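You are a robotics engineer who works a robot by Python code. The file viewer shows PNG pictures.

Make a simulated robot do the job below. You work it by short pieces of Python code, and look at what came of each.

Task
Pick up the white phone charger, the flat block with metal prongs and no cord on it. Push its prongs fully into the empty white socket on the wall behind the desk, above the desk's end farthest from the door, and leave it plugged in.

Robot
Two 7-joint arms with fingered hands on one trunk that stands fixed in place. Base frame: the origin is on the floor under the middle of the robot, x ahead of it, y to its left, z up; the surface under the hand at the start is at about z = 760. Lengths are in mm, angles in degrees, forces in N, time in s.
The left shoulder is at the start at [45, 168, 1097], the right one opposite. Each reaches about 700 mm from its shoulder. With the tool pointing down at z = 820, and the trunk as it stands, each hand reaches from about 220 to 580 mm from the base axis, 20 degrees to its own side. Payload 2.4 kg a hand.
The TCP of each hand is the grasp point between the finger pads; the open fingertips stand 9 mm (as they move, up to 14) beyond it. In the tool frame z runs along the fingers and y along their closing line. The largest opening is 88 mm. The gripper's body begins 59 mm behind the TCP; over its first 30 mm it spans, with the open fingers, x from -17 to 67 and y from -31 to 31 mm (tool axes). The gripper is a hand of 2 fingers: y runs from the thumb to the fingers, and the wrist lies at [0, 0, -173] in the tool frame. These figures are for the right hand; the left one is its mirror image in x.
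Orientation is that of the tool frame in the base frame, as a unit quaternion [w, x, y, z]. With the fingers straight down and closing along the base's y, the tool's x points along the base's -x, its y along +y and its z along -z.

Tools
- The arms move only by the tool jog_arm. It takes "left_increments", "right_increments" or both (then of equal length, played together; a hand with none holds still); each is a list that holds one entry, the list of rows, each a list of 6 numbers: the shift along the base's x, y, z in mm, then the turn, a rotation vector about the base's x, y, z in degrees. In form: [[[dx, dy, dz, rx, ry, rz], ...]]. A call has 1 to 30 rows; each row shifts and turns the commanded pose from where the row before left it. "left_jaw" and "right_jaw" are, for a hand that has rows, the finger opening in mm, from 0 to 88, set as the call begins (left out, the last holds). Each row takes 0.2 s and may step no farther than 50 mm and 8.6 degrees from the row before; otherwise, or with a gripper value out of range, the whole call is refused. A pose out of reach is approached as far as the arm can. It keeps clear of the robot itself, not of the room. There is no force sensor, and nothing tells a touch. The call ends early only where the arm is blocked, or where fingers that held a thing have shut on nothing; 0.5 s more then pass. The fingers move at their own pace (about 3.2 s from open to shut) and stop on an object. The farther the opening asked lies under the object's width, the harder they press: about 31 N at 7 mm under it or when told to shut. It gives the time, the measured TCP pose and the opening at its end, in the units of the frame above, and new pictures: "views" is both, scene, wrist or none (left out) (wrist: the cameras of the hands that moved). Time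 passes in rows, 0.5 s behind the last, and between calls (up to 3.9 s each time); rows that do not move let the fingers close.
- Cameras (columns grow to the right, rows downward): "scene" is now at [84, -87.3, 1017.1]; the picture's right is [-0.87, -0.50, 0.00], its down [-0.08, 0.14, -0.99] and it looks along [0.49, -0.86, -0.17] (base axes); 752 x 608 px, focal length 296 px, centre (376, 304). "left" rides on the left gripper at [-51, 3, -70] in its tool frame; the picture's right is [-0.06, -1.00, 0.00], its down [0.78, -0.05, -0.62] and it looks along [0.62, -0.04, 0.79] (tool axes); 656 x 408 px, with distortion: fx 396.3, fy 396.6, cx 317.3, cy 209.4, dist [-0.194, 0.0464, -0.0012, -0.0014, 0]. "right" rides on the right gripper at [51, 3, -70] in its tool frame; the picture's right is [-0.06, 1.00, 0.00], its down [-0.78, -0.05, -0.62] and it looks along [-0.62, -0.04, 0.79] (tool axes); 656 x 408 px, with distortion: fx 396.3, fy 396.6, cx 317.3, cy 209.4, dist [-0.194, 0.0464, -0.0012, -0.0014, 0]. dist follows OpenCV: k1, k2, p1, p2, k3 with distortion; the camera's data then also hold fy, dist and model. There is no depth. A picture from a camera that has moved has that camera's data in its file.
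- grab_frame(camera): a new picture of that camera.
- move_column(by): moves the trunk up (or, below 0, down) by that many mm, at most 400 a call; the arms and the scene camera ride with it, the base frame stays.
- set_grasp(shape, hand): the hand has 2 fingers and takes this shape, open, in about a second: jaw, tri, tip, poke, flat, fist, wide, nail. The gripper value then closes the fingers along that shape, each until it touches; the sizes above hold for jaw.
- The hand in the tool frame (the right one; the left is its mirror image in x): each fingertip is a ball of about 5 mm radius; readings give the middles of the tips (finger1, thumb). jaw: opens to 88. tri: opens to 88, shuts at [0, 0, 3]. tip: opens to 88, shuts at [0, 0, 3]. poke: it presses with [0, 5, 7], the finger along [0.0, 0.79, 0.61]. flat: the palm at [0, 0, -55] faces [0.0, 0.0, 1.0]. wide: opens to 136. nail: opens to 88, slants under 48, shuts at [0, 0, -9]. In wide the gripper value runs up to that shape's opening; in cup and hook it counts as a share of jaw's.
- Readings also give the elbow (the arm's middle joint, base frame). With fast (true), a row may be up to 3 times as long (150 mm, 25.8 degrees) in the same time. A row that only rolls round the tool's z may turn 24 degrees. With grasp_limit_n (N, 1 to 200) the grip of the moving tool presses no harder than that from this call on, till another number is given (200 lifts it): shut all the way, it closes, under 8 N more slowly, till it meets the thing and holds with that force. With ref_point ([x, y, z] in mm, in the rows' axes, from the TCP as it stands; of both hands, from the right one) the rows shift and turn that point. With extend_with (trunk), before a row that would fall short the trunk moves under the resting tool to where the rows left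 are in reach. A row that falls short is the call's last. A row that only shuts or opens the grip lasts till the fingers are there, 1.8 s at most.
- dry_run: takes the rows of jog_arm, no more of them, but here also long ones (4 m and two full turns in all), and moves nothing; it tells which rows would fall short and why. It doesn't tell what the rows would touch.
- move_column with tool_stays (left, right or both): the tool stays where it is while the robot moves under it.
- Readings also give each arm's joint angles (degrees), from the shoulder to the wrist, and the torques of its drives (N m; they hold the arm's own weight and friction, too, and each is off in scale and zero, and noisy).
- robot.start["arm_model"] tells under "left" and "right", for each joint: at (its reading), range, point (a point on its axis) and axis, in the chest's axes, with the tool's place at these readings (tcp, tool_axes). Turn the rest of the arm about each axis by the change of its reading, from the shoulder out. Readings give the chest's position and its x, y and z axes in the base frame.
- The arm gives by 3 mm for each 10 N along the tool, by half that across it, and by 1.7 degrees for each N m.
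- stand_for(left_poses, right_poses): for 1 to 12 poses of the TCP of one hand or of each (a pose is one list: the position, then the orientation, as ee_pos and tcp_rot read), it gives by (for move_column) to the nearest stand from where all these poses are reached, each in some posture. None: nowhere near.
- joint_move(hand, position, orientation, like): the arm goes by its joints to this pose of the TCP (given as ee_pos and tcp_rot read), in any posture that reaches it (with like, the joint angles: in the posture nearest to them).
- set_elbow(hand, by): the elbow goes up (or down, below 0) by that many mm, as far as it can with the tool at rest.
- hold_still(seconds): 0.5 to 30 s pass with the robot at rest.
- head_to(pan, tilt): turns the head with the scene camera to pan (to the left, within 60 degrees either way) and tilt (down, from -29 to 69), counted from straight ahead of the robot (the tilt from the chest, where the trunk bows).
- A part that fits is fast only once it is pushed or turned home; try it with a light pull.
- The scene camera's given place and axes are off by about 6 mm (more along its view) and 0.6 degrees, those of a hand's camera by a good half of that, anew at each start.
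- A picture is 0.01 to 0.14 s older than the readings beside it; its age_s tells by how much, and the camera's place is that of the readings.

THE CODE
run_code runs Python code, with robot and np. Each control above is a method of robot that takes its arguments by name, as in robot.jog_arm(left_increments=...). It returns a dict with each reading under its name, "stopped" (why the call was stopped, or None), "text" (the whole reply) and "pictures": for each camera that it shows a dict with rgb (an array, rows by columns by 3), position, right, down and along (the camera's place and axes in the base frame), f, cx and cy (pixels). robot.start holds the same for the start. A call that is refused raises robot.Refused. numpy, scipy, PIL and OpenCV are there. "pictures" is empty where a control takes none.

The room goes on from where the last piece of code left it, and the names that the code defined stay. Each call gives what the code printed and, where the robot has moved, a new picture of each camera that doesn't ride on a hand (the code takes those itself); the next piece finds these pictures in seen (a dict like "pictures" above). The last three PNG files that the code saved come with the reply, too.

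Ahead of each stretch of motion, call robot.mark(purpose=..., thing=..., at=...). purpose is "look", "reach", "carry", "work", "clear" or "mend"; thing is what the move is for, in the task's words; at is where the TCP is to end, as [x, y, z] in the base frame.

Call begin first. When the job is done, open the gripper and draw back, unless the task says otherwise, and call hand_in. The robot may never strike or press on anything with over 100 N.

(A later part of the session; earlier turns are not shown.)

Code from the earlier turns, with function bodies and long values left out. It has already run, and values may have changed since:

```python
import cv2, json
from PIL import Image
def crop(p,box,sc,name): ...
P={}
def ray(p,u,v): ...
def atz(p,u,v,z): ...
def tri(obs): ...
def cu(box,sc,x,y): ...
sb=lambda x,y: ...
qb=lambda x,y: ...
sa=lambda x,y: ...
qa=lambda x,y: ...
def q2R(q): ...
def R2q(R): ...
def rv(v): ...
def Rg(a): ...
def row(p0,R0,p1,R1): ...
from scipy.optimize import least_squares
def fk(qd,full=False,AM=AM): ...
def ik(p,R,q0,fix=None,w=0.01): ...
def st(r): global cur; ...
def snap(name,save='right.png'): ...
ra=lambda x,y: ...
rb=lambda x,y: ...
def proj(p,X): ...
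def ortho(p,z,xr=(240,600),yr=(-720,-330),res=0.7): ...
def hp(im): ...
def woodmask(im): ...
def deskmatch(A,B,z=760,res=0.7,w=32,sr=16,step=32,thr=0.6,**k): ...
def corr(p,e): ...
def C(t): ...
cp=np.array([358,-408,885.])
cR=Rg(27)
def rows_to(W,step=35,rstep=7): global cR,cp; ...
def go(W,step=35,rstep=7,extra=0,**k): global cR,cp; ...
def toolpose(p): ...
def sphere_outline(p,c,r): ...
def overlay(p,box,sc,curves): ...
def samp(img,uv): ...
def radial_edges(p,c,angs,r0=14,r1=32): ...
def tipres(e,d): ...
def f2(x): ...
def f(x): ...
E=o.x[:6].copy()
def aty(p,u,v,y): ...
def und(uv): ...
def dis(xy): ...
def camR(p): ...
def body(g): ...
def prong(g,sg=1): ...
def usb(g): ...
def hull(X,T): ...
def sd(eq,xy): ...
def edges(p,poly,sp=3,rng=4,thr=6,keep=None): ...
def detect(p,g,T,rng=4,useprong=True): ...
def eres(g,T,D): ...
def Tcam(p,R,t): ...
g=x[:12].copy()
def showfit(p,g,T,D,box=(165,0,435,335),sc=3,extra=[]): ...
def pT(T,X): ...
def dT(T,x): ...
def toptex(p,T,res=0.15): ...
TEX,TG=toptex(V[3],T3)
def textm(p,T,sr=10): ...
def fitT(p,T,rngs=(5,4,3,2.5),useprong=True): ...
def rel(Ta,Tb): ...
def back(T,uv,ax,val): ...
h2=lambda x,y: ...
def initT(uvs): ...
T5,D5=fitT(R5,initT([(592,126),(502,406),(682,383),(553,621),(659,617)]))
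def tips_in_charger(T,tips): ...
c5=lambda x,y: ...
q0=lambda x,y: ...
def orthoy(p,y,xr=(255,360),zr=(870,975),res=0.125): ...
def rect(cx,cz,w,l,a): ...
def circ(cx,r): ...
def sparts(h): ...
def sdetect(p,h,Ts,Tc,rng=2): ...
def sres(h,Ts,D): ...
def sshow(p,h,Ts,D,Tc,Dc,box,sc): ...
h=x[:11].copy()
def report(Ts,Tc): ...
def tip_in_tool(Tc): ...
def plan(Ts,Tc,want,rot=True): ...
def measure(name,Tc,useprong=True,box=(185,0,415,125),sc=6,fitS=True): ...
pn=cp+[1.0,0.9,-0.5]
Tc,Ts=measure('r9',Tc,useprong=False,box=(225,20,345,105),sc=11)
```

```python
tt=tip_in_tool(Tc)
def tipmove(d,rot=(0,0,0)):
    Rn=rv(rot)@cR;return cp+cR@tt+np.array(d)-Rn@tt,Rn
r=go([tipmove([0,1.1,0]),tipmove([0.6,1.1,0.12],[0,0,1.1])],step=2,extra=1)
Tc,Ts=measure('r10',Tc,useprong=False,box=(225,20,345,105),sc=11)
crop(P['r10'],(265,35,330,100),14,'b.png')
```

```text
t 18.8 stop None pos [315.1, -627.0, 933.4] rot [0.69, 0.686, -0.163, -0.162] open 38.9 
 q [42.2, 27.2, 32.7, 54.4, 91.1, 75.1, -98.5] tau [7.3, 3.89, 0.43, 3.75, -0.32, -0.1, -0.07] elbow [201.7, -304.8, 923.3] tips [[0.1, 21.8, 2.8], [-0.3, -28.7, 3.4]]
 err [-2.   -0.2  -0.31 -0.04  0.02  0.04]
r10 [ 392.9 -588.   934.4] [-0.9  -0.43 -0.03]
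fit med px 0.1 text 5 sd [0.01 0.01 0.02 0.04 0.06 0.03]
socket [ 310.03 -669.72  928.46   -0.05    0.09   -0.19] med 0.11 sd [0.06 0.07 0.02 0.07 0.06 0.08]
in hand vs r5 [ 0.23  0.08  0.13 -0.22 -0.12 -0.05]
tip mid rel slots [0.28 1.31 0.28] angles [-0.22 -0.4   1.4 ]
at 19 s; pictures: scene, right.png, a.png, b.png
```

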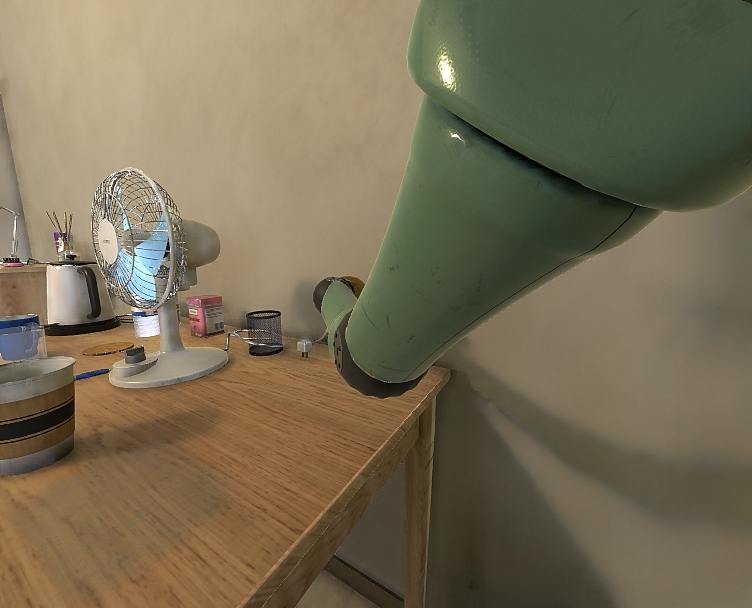

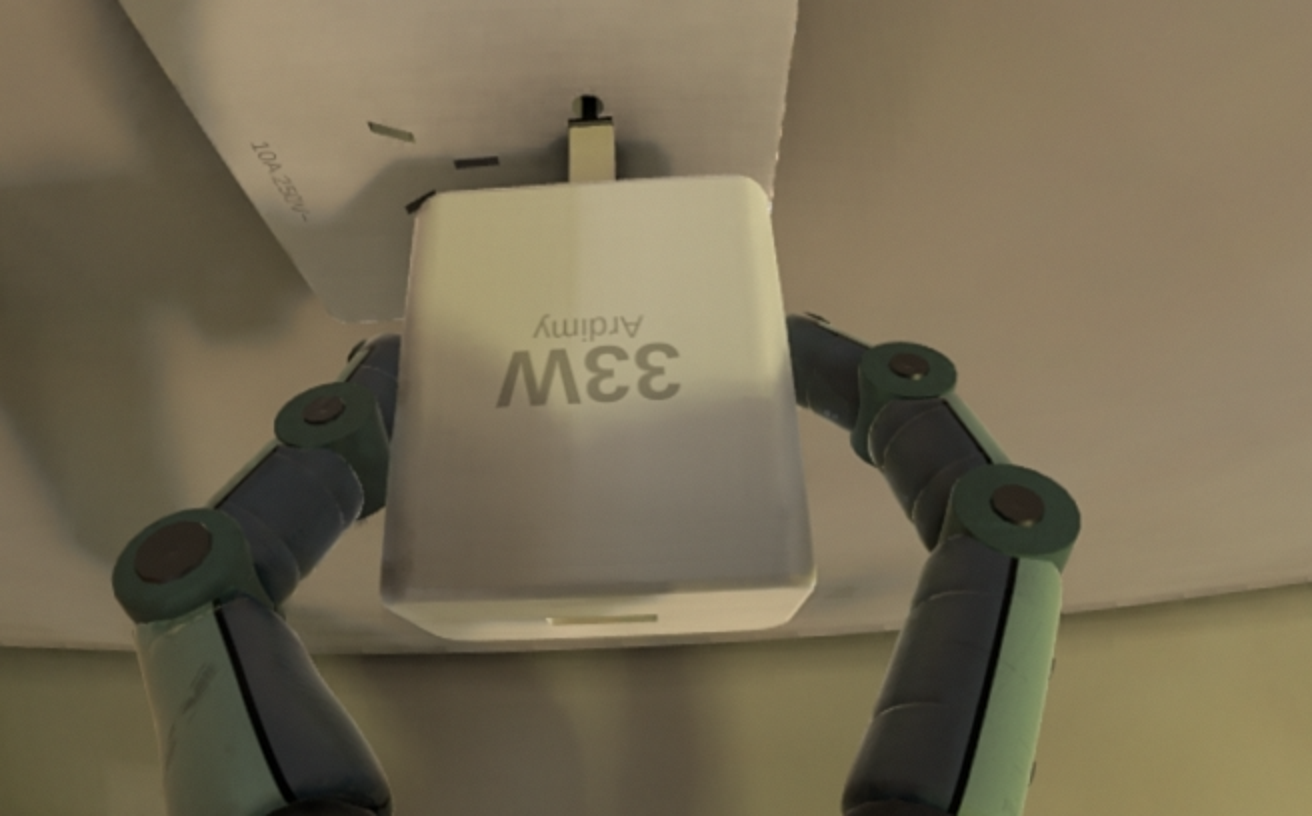

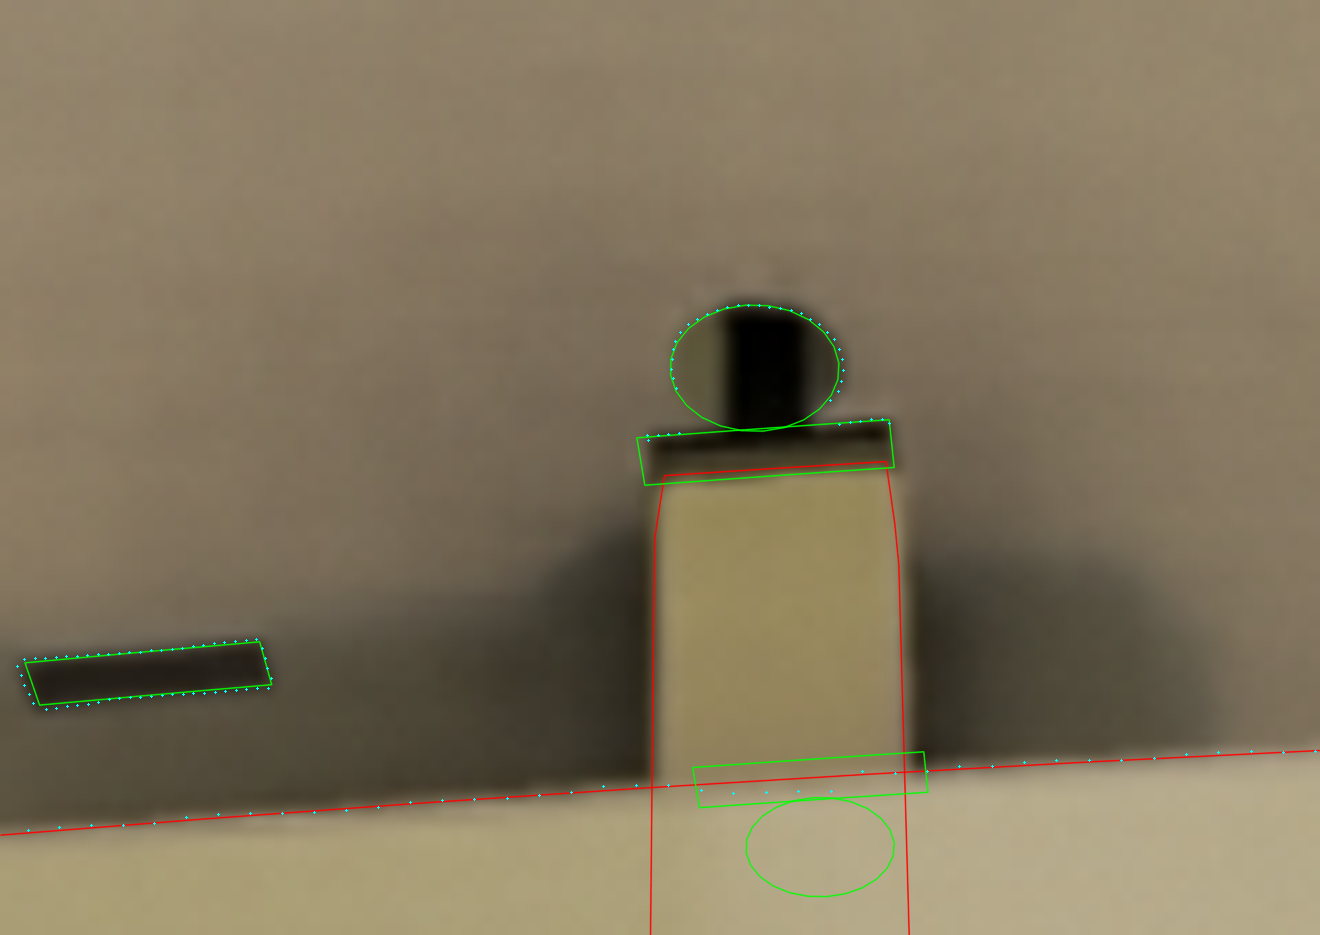

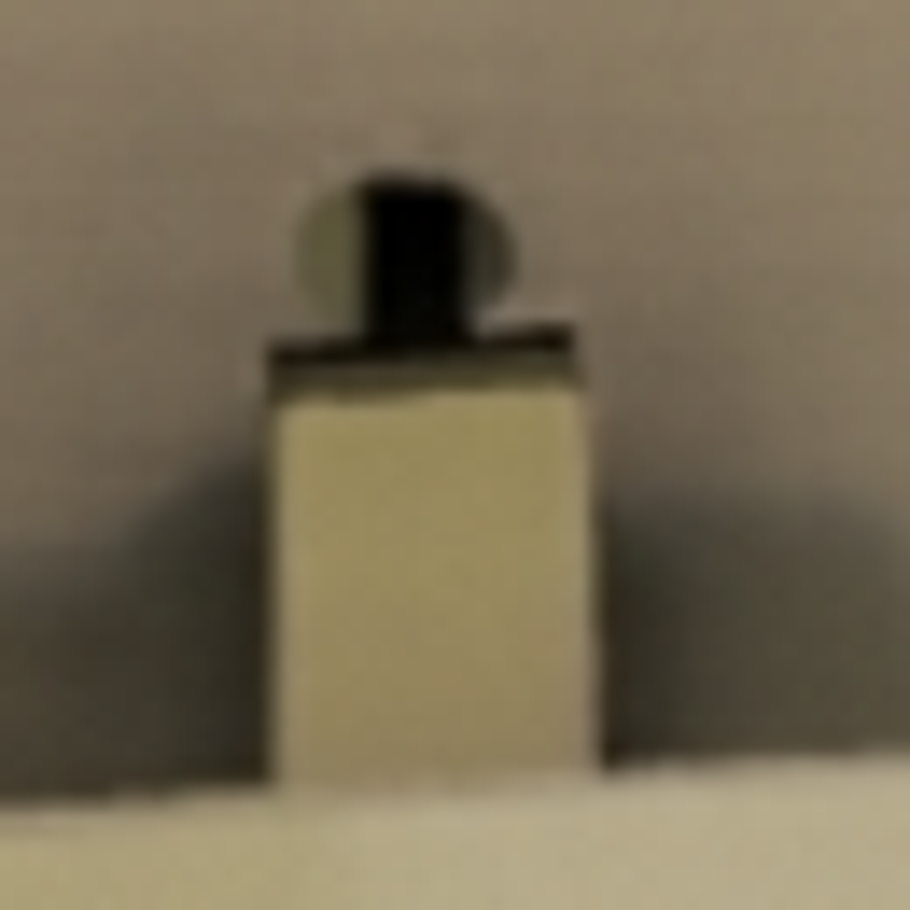

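```python
robot.mark(purpose='work',thing='white phone charger',at=[float(v) for v in cp+[0,-17,0]])
r=go([tipmove([0.05,-0.9,-0.15]),tipmove([0.05,-3.0,-0.15])],step=1.1,extra=1)
Tc,Ts=measure('r11',Tc,useprong=False,box=(225,20,345,105),sc=11)
crop(P['r11'],(265,35,330,100),14,'b.png')
```

```text
t 19.8 stop None pos [316.7, -630.4, 933.2] rot [0.69, 0.686, -0.163, -0.162] open 38.9 
 q [42.9, 27.7, 32.5, 52.9, 91.0, 74.9, -97.9] tau [7.72, 4.66, 0.4, 3.91, -0.35, -0.11, -0.06] elbow [207.6, -305.4, 926.3] tips [[0.1, 21.8, 2.8], [-0.3, -28.7, 3.4]]
 err [-0.45 -0.6  -0.36 -0.04  0.02  0.04]
r11 [ 394.6 -590.6  934.9] [-0.9  -0.43 -0.03]
fit med px 0.1 text 5 sd [0.01 0.01 0.02 0.05 0.06 0.04]
socket [ 310.9  -669.29  928.85    0.03    0.14   -0.24] med 0.11 sd [0.06 0.06 0.02 0.07 0.06 0.08]
in hand vs r5 [ 0.24  0.15  0.16  0.36 -0.06  0.03]
tip mid rel slots [ 0.63 -1.55  0.27] angles [-0.15 -0.36  0.81]
at 20 s; pictures: scene, right.png, a.png, b.png
```

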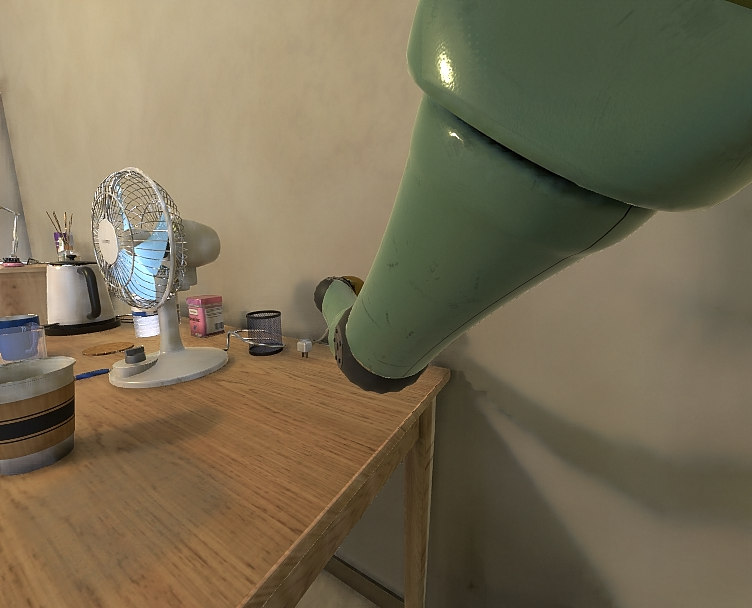

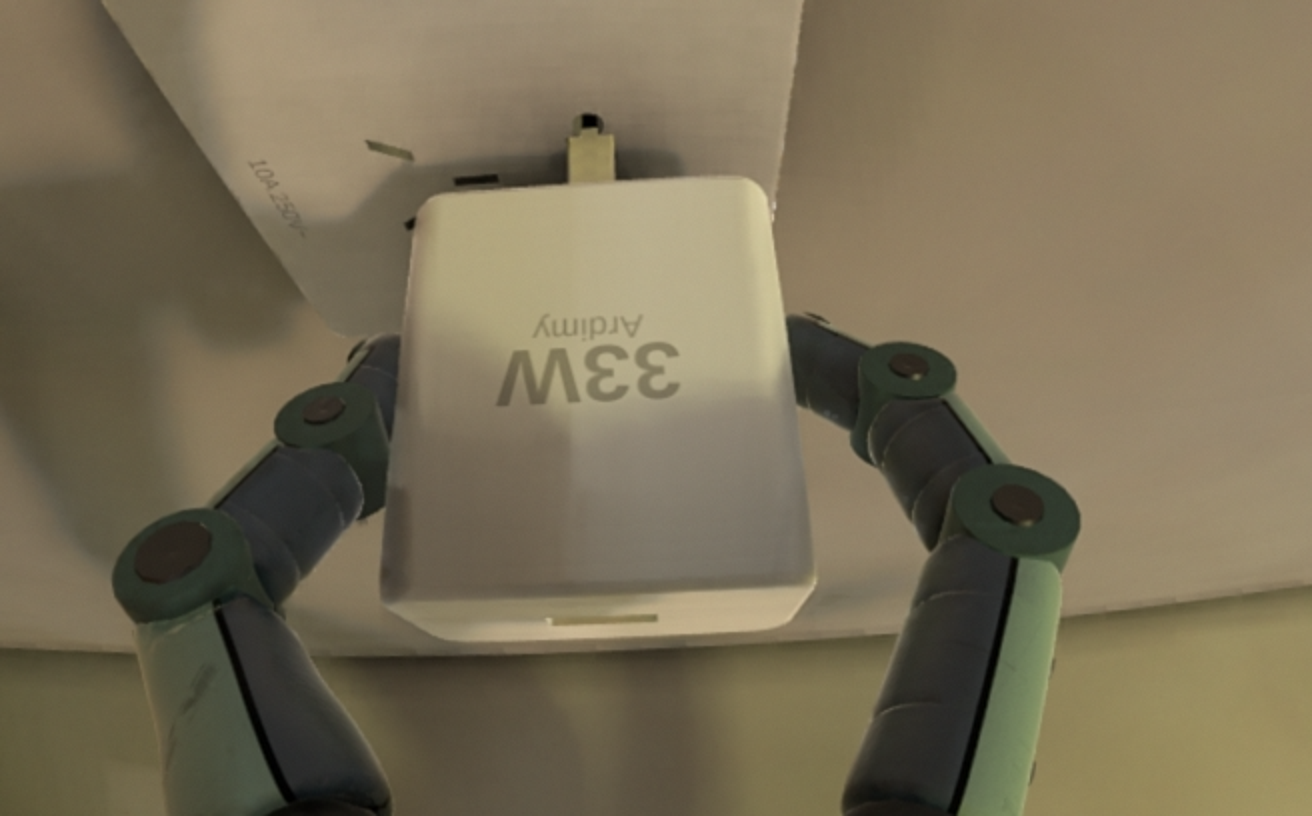

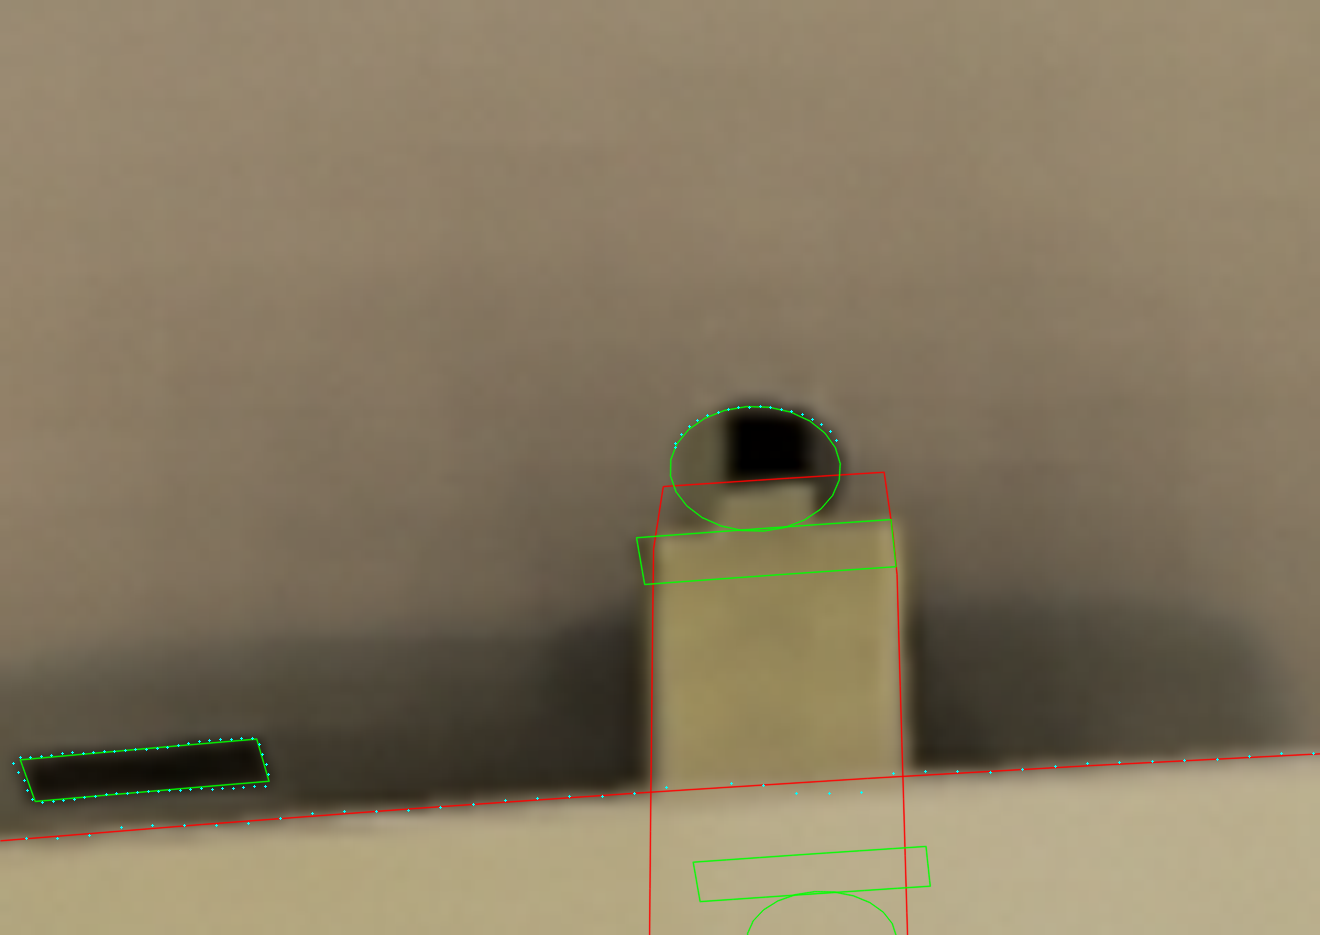

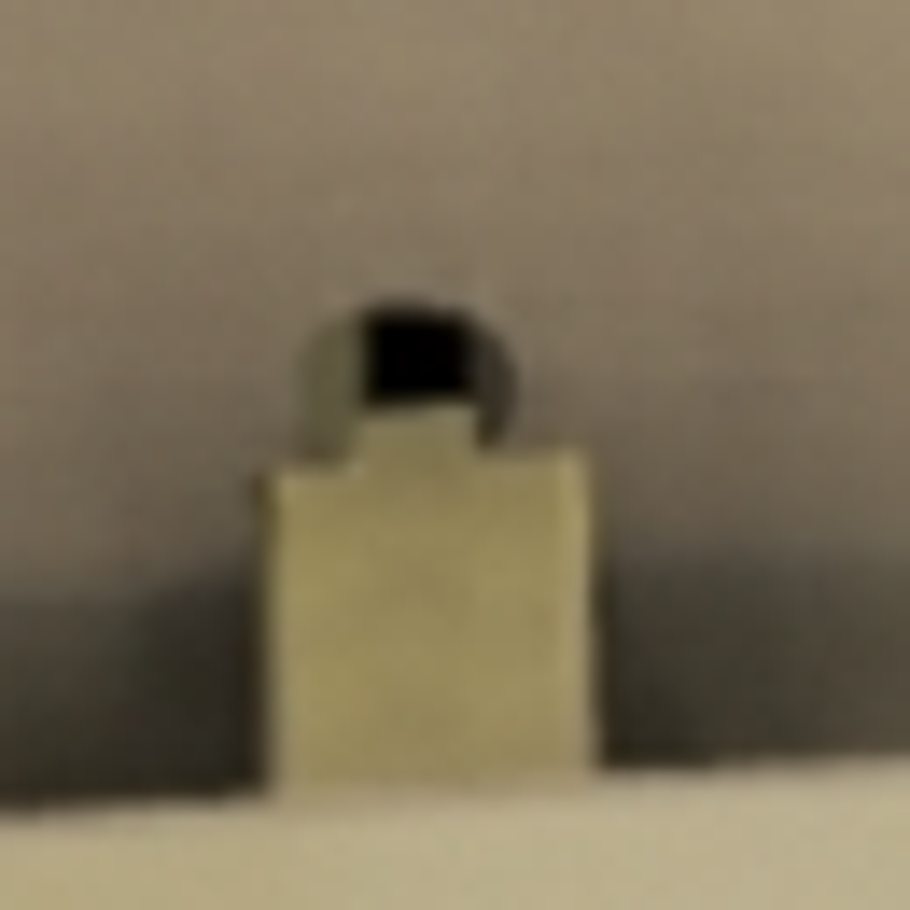

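```python
def measure2(name,Tc,box=(165,0,435,335),sc=3,guess=(0,0,0)):
    p=snap(name);v=corr(p,E);Tc,Dc=fitT(p,Tc,rngs=(8,6,4,3,2.5),useprong=False)
    x=np.r_[np.array([310.4,-669.3,929.1])+guess,0.03,0.05,-.15];xi=x.copy();TS=lambda x:Tcam(v,rv(x[3:]),x[:3])
    for rng in(6,4,2,2):
        Ds=sdetect(p,h,TS(x),Tc,rng)
        oo=least_squares(lambda x:np.r_[sres(h,TS(x),Ds)/.3,(x-xi)/[.5,.5,.5,.15,.15,.15]],x,loss='soft_l1');x=oo.x
    print('socket',x,'med',round(np.median(np.abs(oo.fun))*.3,2),'sd',np.sqrt(np.diag(np.linalg.inv(oo.jac.T@oo.jac))));print('in hand vs r5',rel(T5,Tc))
    p['Tc'],p['Ts'],p['Ds'],p['Dc']=Tc,TS(x),Ds,Dc;report(TS(x),Tc)
    Image.fromarray(sshow(p,h,TS(x),Ds,Tc,Dc,box,sc)).save('a.png');return Tc,TS(x)
def sdetect(p,h,Ts,Tc,rng=2):
    H=[hull(X,Ts) for X in sparts(h)];occ=[hull(X,Tc)[1] for X in(body(g),prong(g),prong(g,-1))];out=[]
    for k,(poly,eq) in enumerate(H):
        oth={0:[5],1:[6],5:[0],6:[1]}.get(k,[])
        def keep(x):
            u=dis(x);m=(u[:,1]>3)&(u[:,0]>3)&(u[:,0]<650)&(u[:,1]<155)&(np.abs(x).max(1)<1.0)
            for e in occ: m&=sd(e,x)>(5 if k==7 else 3)
            for j in oth: m&=sd(H[j][1],x)>2
            return m
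        out.append(edges(p,poly,sp=3 if k==7 else 1,rng=rng+1 if k==7 else min(rng,2.5),keep=keep,thr=6 if k==7 else 12))
    return out
robot.mark(purpose='work',thing='white phone charger',at=[float(v) for v in cp+[0,-14,0]])
r=go([tipmove([-0.1,-4,-0.1],[0,0,-0.6]),tipmove([-0.1,-14,-0.1],[0,0,-0.9])],step=2.1,extra=1)
Tc,Ts=measure2('r12',Tc,box=(60,0,435,335))
```

```text
t 21.6 stop None pos [318.0, -640.0, 932.4] rot [0.69, 0.685, -0.167, -0.167] open 38.6 
 q [46.2, 30.2, 31.8, 45.9, 90.0, 74.5, -94.7] tau [7.56, 7.41, 0.84, 3.45, -0.29, -1.01, 0.02] elbow [209.3, -316.4, 937.8] tips [[-0.3, 20.7, 1.4], [-0.1, -28.3, 2.8]]
 err [ 0.32  3.91 -1.06 -0.1   0.12  0.21]
r12 [ 395.8 -602.4  935.5] [-0.91 -0.42 -0.03]
fit med px 0.29 text 3 sd [0.01 0.04 0.03 0.12 0.12 0.03]
socket [ 310.12 -670.44  928.98    0.39   -0.14   -0.15] med 0.13 sd [0.06 0.07 0.04 0.11 0.07 0.09]
in hand vs r5 [ 1.4   0.31  0.01  1.94 -4.8  -0.25]
tip mid rel slots [  0.4  -11.07  -0.29] angles [-0.66 -4.78 -1.5 ]
at 22 s; pictures: scene, right.png, a.png
```

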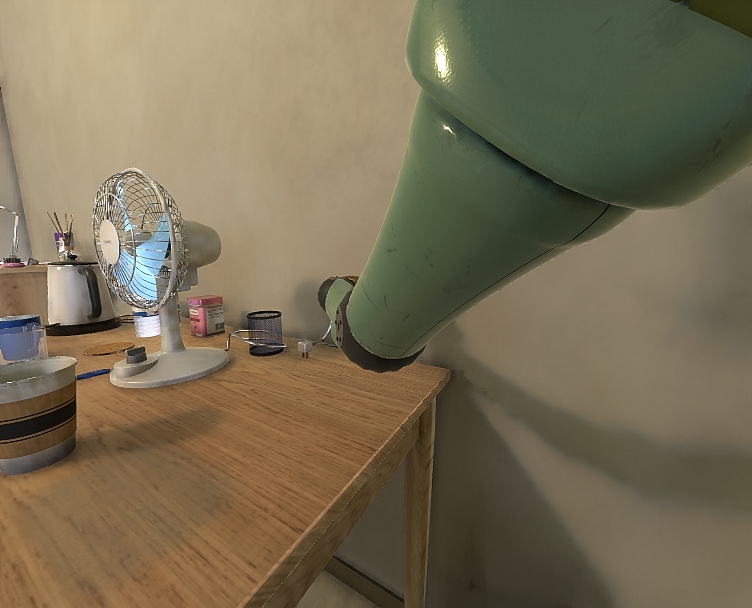

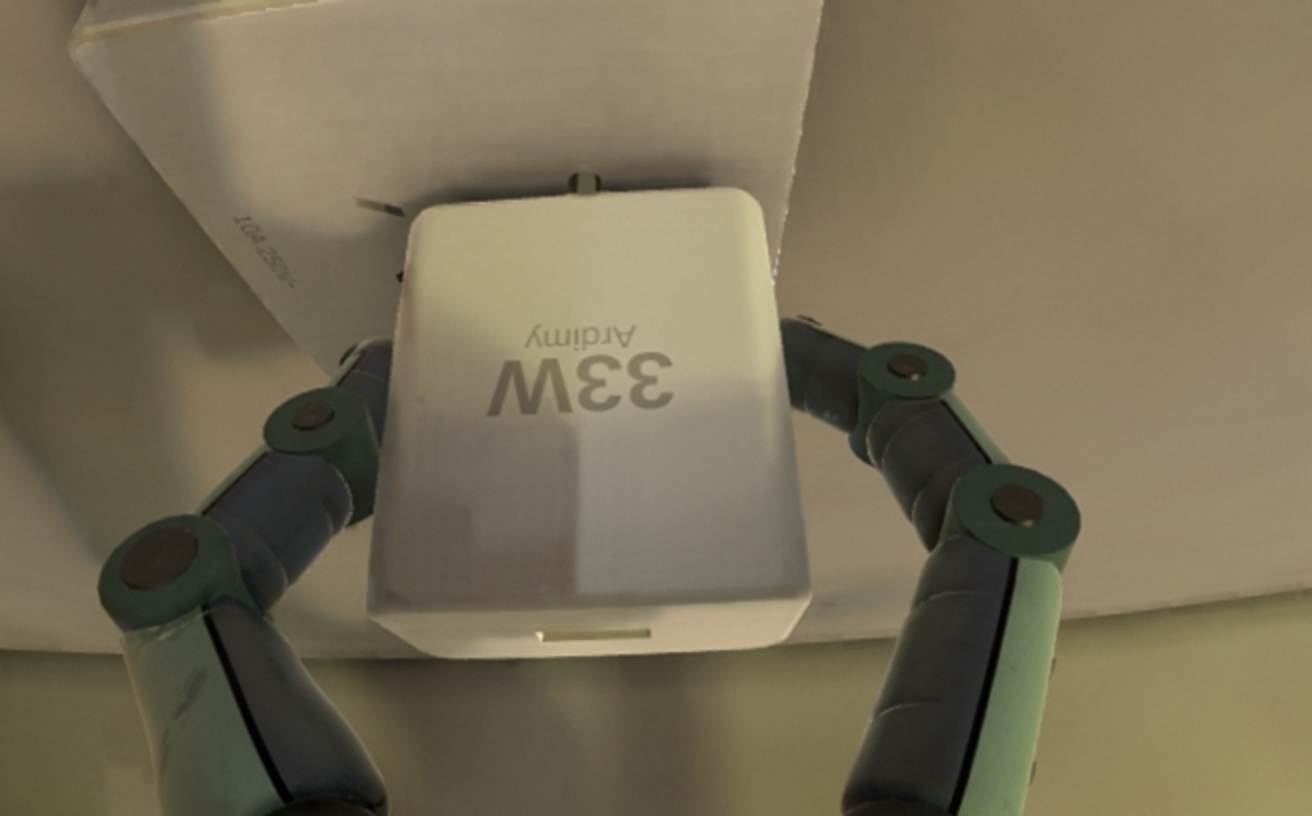

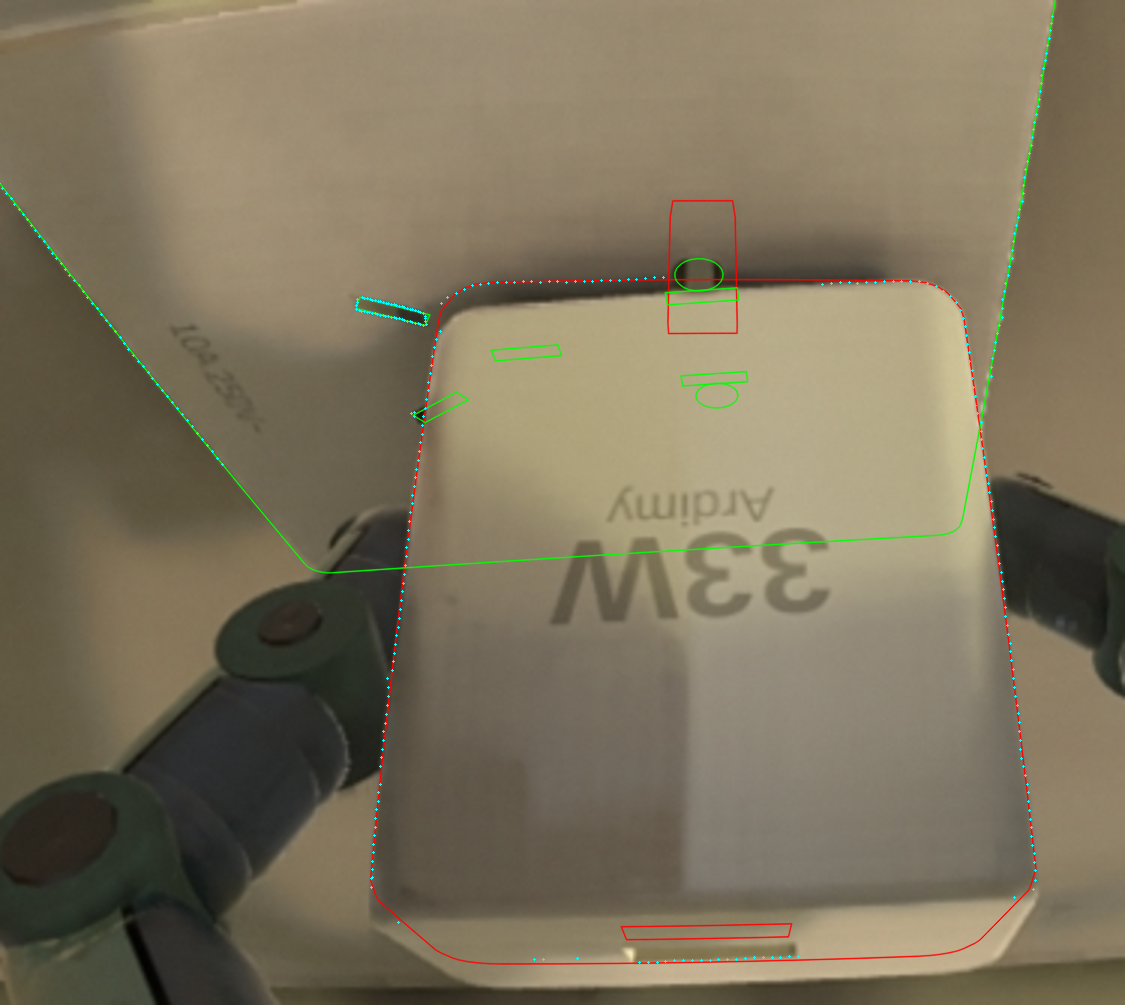

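```python
def initText(p,T):
    b,_=toptex(p,T);c=cv2.matchTemplate(b,TEX[28:106,26:160],cv2.TM_CCOEFF_NORMED);y,x=np.unravel_index(c.argmax(),c.shape)
    return dT(T,np.array([-(x-26)*.15,(y-28)*.15,0,0,0,0]))
_fitT=fitT
def fitT(p,T,rngs=None,useprong=False): return _fitT(p,initText(p,T),rngs=(4,3,3,2.5),useprong=useprong)
Tc,Ts=measure2('r12',P['r11']['Tc'],box=(60,0,435,345))
```

```text
r12 [ 395.8 -602.4  935.5] [-0.91 -0.42 -0.03]
fit med px 0.1 text 5 sd [0.01 0.01 0.02 0.04 0.06 0.03]
socket [ 310.13 -670.43  928.97    0.36   -0.13   -0.15] med 0.12 sd [0.06 0.07 0.04 0.11 0.07 0.09]
in hand vs r5 [ 1.03  2.12  0.65  2.49  0.   -0.07]
tip mid rel slots [ 0.63 -9.24 -0.  ] angles [-0.47  0.02 -2.07]
at 22 s; pictures: right.png, a.png
```

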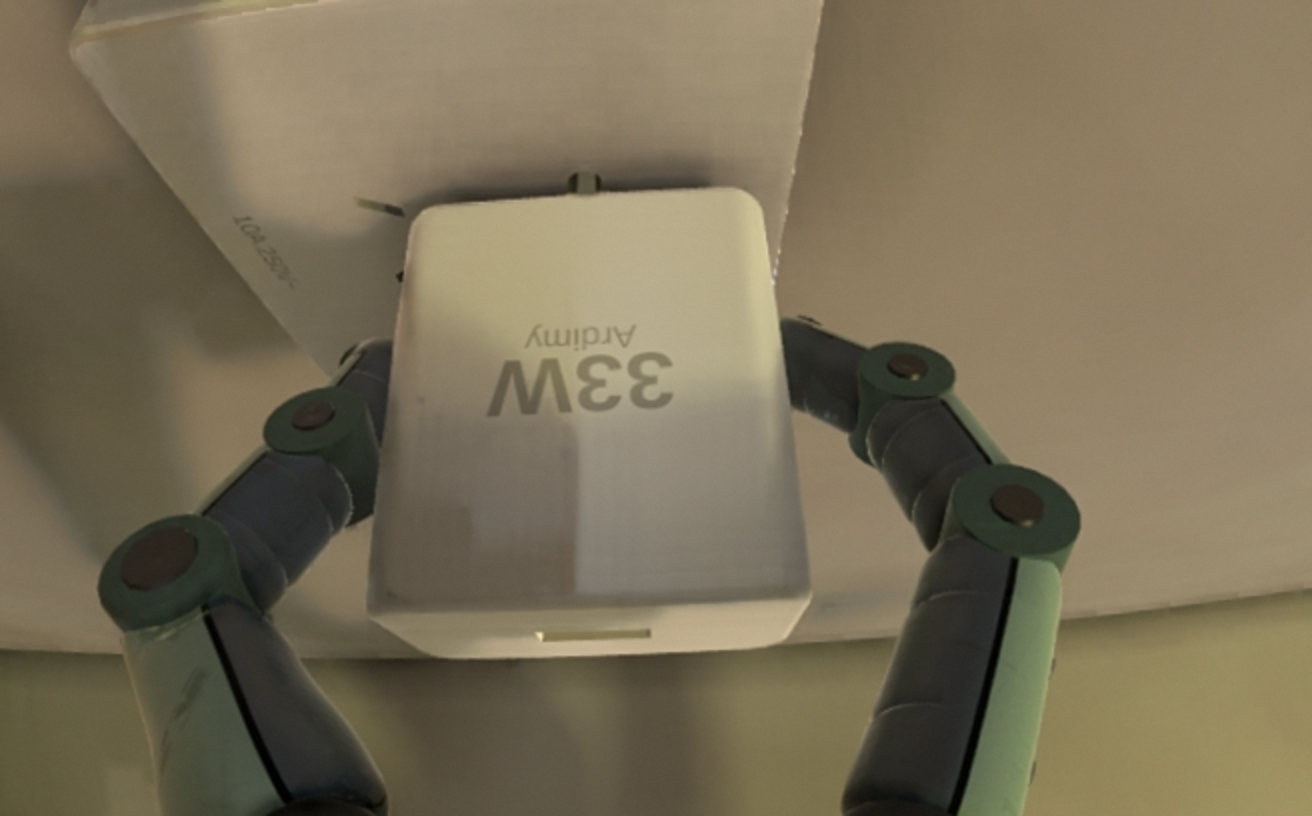

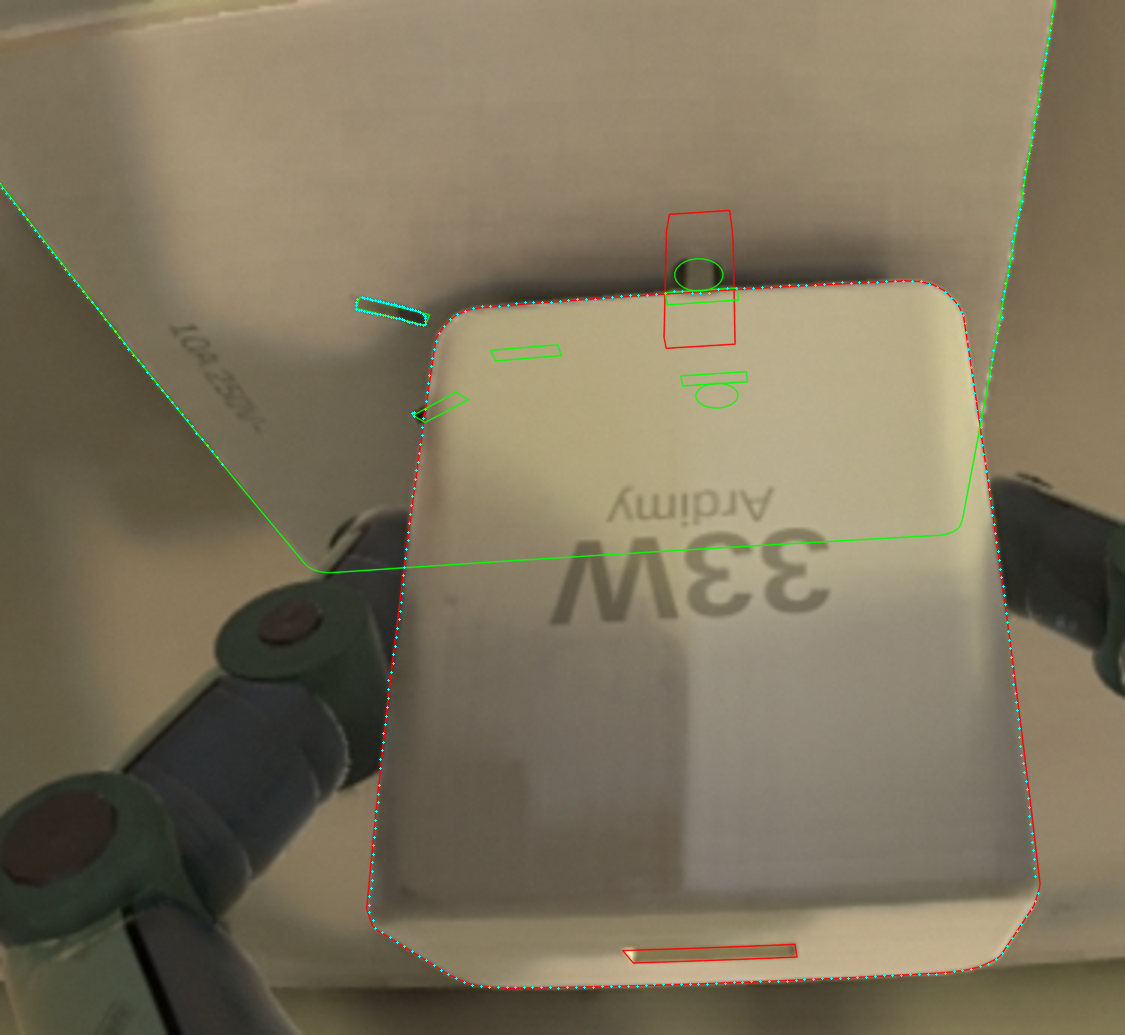

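```python
robot.mark(purpose='work',thing='white phone charger',at=[float(v) for v in cp+[-1.5,-9,0.3]])
r=go([tipmove([-1.2,-3,0.2]),tipmove([-1.5,-9,0.3])],step=2.1,extra=1)
Tc,Ts=measure2('r13',Tc,box=(20,0,435,355))
```

```text
t 23.2 stop None pos [318.3, -645.3, 934.4] rot [0.69, 0.685, -0.166, -0.167] open 39.1 
 q [48.1, 31.7, 31.2, 41.5, 89.5, 74.0, -92.6] tau [8.25, 9.72, 1.02, 3.53, -0.16, -2.31, 0.05] elbow [213.4, -323.5, 950.8] tips [[-0.1, 20.7, 0.5], [0.6, -29.2, 0.4]]
 err [ 2.12  7.61  0.64 -0.08  0.2   0.29]
r13 [ 396.  -605.5  935.4] [-0.91 -0.42 -0.03]
fit med px 0.11 text 5 sd [0.01 0.01 0.02 0.04 0.06 0.03]
socket [ 310.09 -668.61  929.12    0.41   -0.21   -0.48] med 0.17 sd [0.05 0.05 0.04 0.1  0.07 0.11]
in hand vs r5 [ 1.27  6.54  0.9   3.08 -0.21 -0.3 ]
tip mid rel slots [ 0.67 -9.69 -0.06] angles [-0.8  -0.   -2.34]
at 23 s; pictures: scene, right.png, a.png
```

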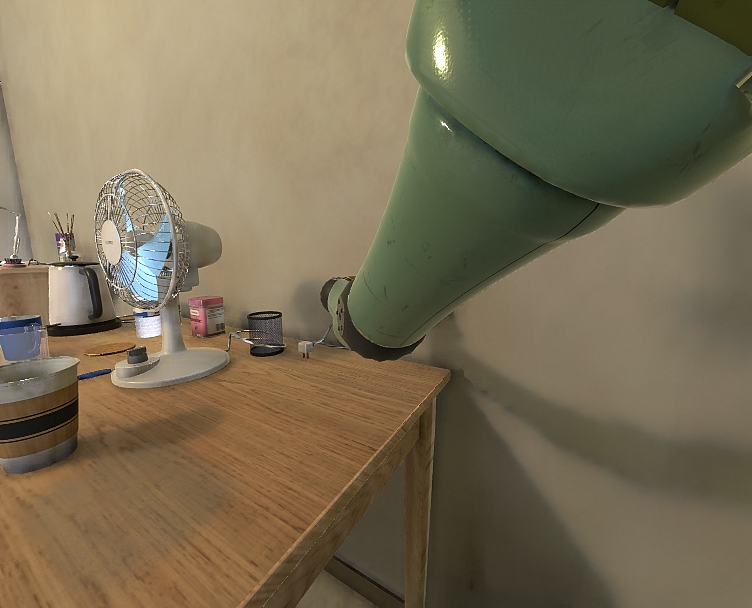

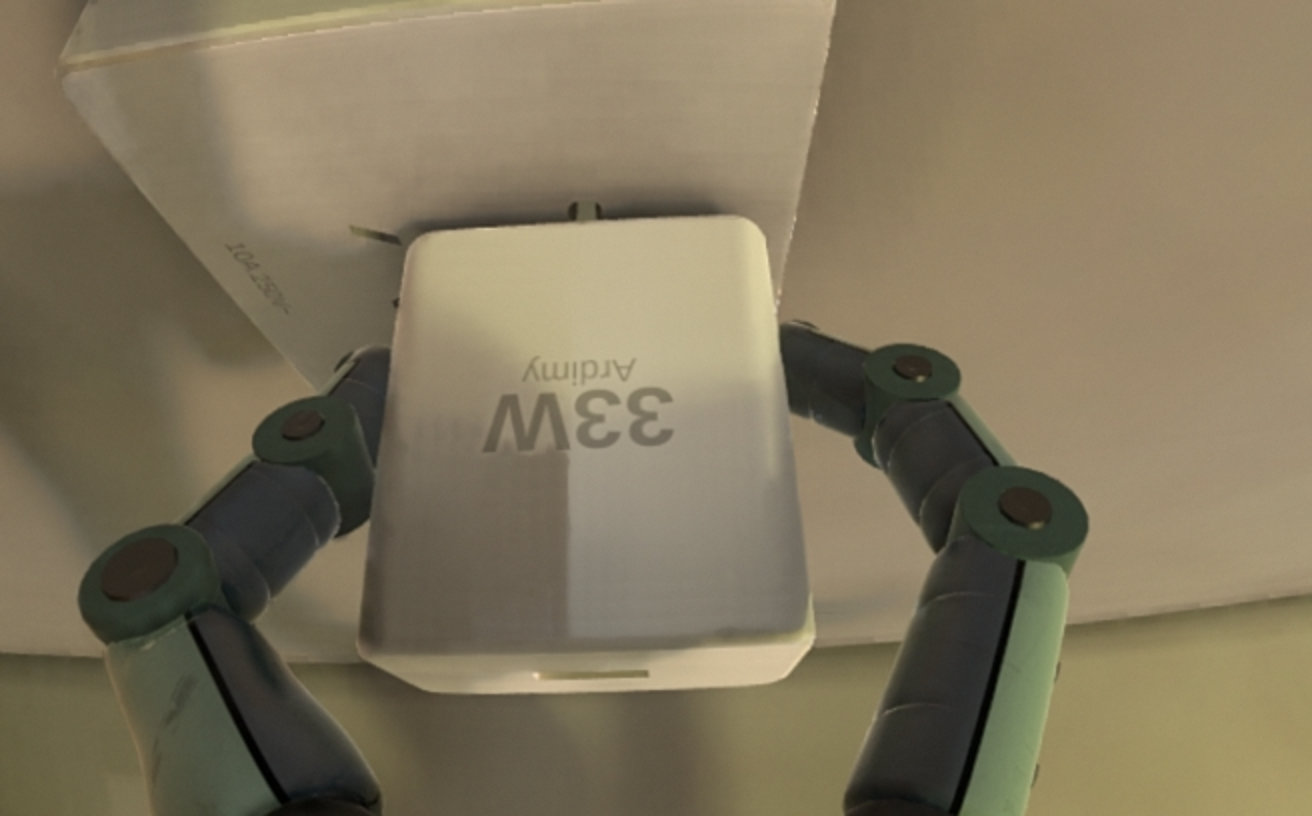

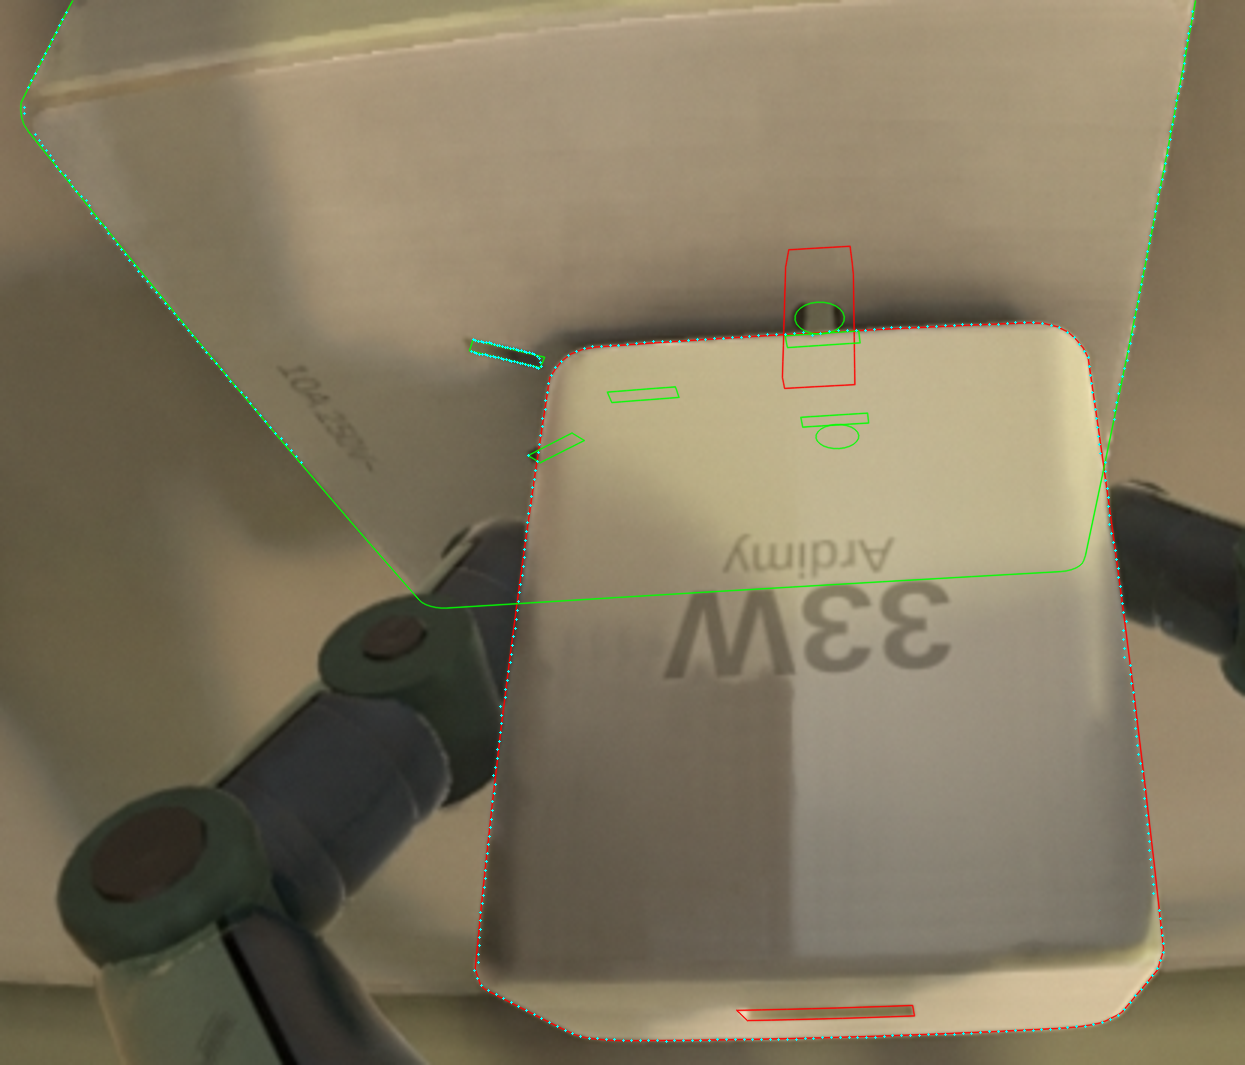

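```python
def jac(q):
    q=np.array(q,float);J=[];p_,_=fk(q)
    for i in range(7):
        d=np.zeros(7);d[i]=.01;J.append((fk(q+d)[0]-p_)/np.radians(.01)/1000)
    return np.array(J)
def gravfeat(q):
    q=np.array(q,float);F=[]
    def hts(q):
        a,b,c=fk(q,True);return np.array([c[3][2],c[5][2],a[2]])
    for i in range(7):
        d=np.zeros(7);d[i]=.01;F.append((hts(q+d)-hts(q))/np.radians(.01)/1000)
    return np.array(F)
free=[([38.0,16.0,30.0,66.9,88.9,78.0,-102.7],[7.14,2.62,-0.13,3.33,-0.44,-0.01,-0.01]),([41.9,25.5,32.2,56.4,90.8,77.3,-99.9],[7.19,4.21,0.33,3.75,-0.37,-0.08,-0.04]),([43.2,27.4,32.4,52.9,90.8,76.1,-98.2],[7.51,4.63,0.39,3.6,-0.35,-0.09,-0.03]),([42.9,27.7,32.5,52.9,91.0,74.9,-97.9],[7.72,4.66,0.4,3.91,-0.35,-0.11,-0.06])]
mg=np.linalg.lstsq(np.vstack([gravfeat(q) for q,_ in free]),np.concatenate([t for _,t in free]),rcond=None)[0];off=np.mean([np.array(t)-gravfeat(q)@mg for q,t in free[1:]],0)
def force(q,t):
    d=np.array(t)-gravfeat(q)@mg-off;w=1/np.array([.3,.3,.15,.2,.06,.08,.05]);F=np.linalg.lstsq(jac(q)*w[:,None],d*w,rcond=None)[0];print('F on env',F,'res',d-jac(q)@F);return F
force([43.6,27.9,32.4,52.0,90.8,75.9,-97.9],[7.87,5.56,0.55,3.41,-0.3,-0.34,0.0])
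force([46.2,30.2,31.8,45.9,90.0,74.5,-94.7],[7.56,7.41,0.84,3.45,-0.29,-1.01,0.02])
force(cur['right_joint angles'],cur['right_joint torques'])
print(tips_in_charger(Tc,cur['right_fingertips']))
```

```text
F on env [ 0.27 -3.03 -0.1 ] res [ 0.37  0.23 -0.07 -0.31  0.    0.04  0.04]
F on env [ 1.02 -9.65 -0.04] res [-0.15  0.25 -0.15 -0.34 -0.02  0.01  0.06]
F on env [  3.88 -20.6   -0.5 ] res [ 0.16  0.31 -0.17 -0.34  0.    0.03  0.09]
[array([-24.59,  -7.77,   6.12]), array([25.32, -7.82,  6.48])]
at 23 s; pictures: none, as the robot has not moved
```

```python
robot.mark(purpose='work',thing='white phone charger',at=[float(v) for v in cp+[-3,-1,0.2]])
r=go([tipmove([-3,-1,0.2])],step=1.1,extra=1);force(cur['right_joint angles'],cur['right_joint torques'])
Tc,Ts=measure2('r14',Tc,box=(20,0,435,355))
```

```text
t 24.1 stop None pos [314.9, -646.4, 933.9] rot [0.689, 0.685, -0.167, -0.168] open 39.2 
 q [47.6, 31.7, 31.6, 42.5, 89.6, 74.0, -93.1] tau [7.18, 10.23, 1.98, 3.47, -0.28, -0.85, 0.0] elbow [209.9, -322.4, 948.0] tips [[0.2, 20.3, 0.7], [0.6, -29.2, 0.4]]
 err [ 1.72  7.51 -0.06 -0.    0.18  0.11]
F on env [ -2.72 -14.83  -0.15] res [ 0.11  0.32 -0.18 -0.37 -0.    0.03  0.04]
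r14 [ 394.6 -607.7  934.5] [-0.91 -0.41 -0.03]
fit med px 0.1 text 5 sd [0.01 0.01 0.02 0.04 0.06 0.03]
socket [ 310.25 -669.09  928.03    0.44   -0.06   -0.05] med 0.12 sd [0.05 0.05 0.04 0.09 0.06 0.08]
in hand vs r5 [ 1.68  6.49  1.16  0.83 -0.27 -0.59]
tip mid rel slots [  0.7  -11.23  -0.08] angles [-1.1  -0.21 -0.72]
at 24 s; pictures: scene, right.png, a.png
```

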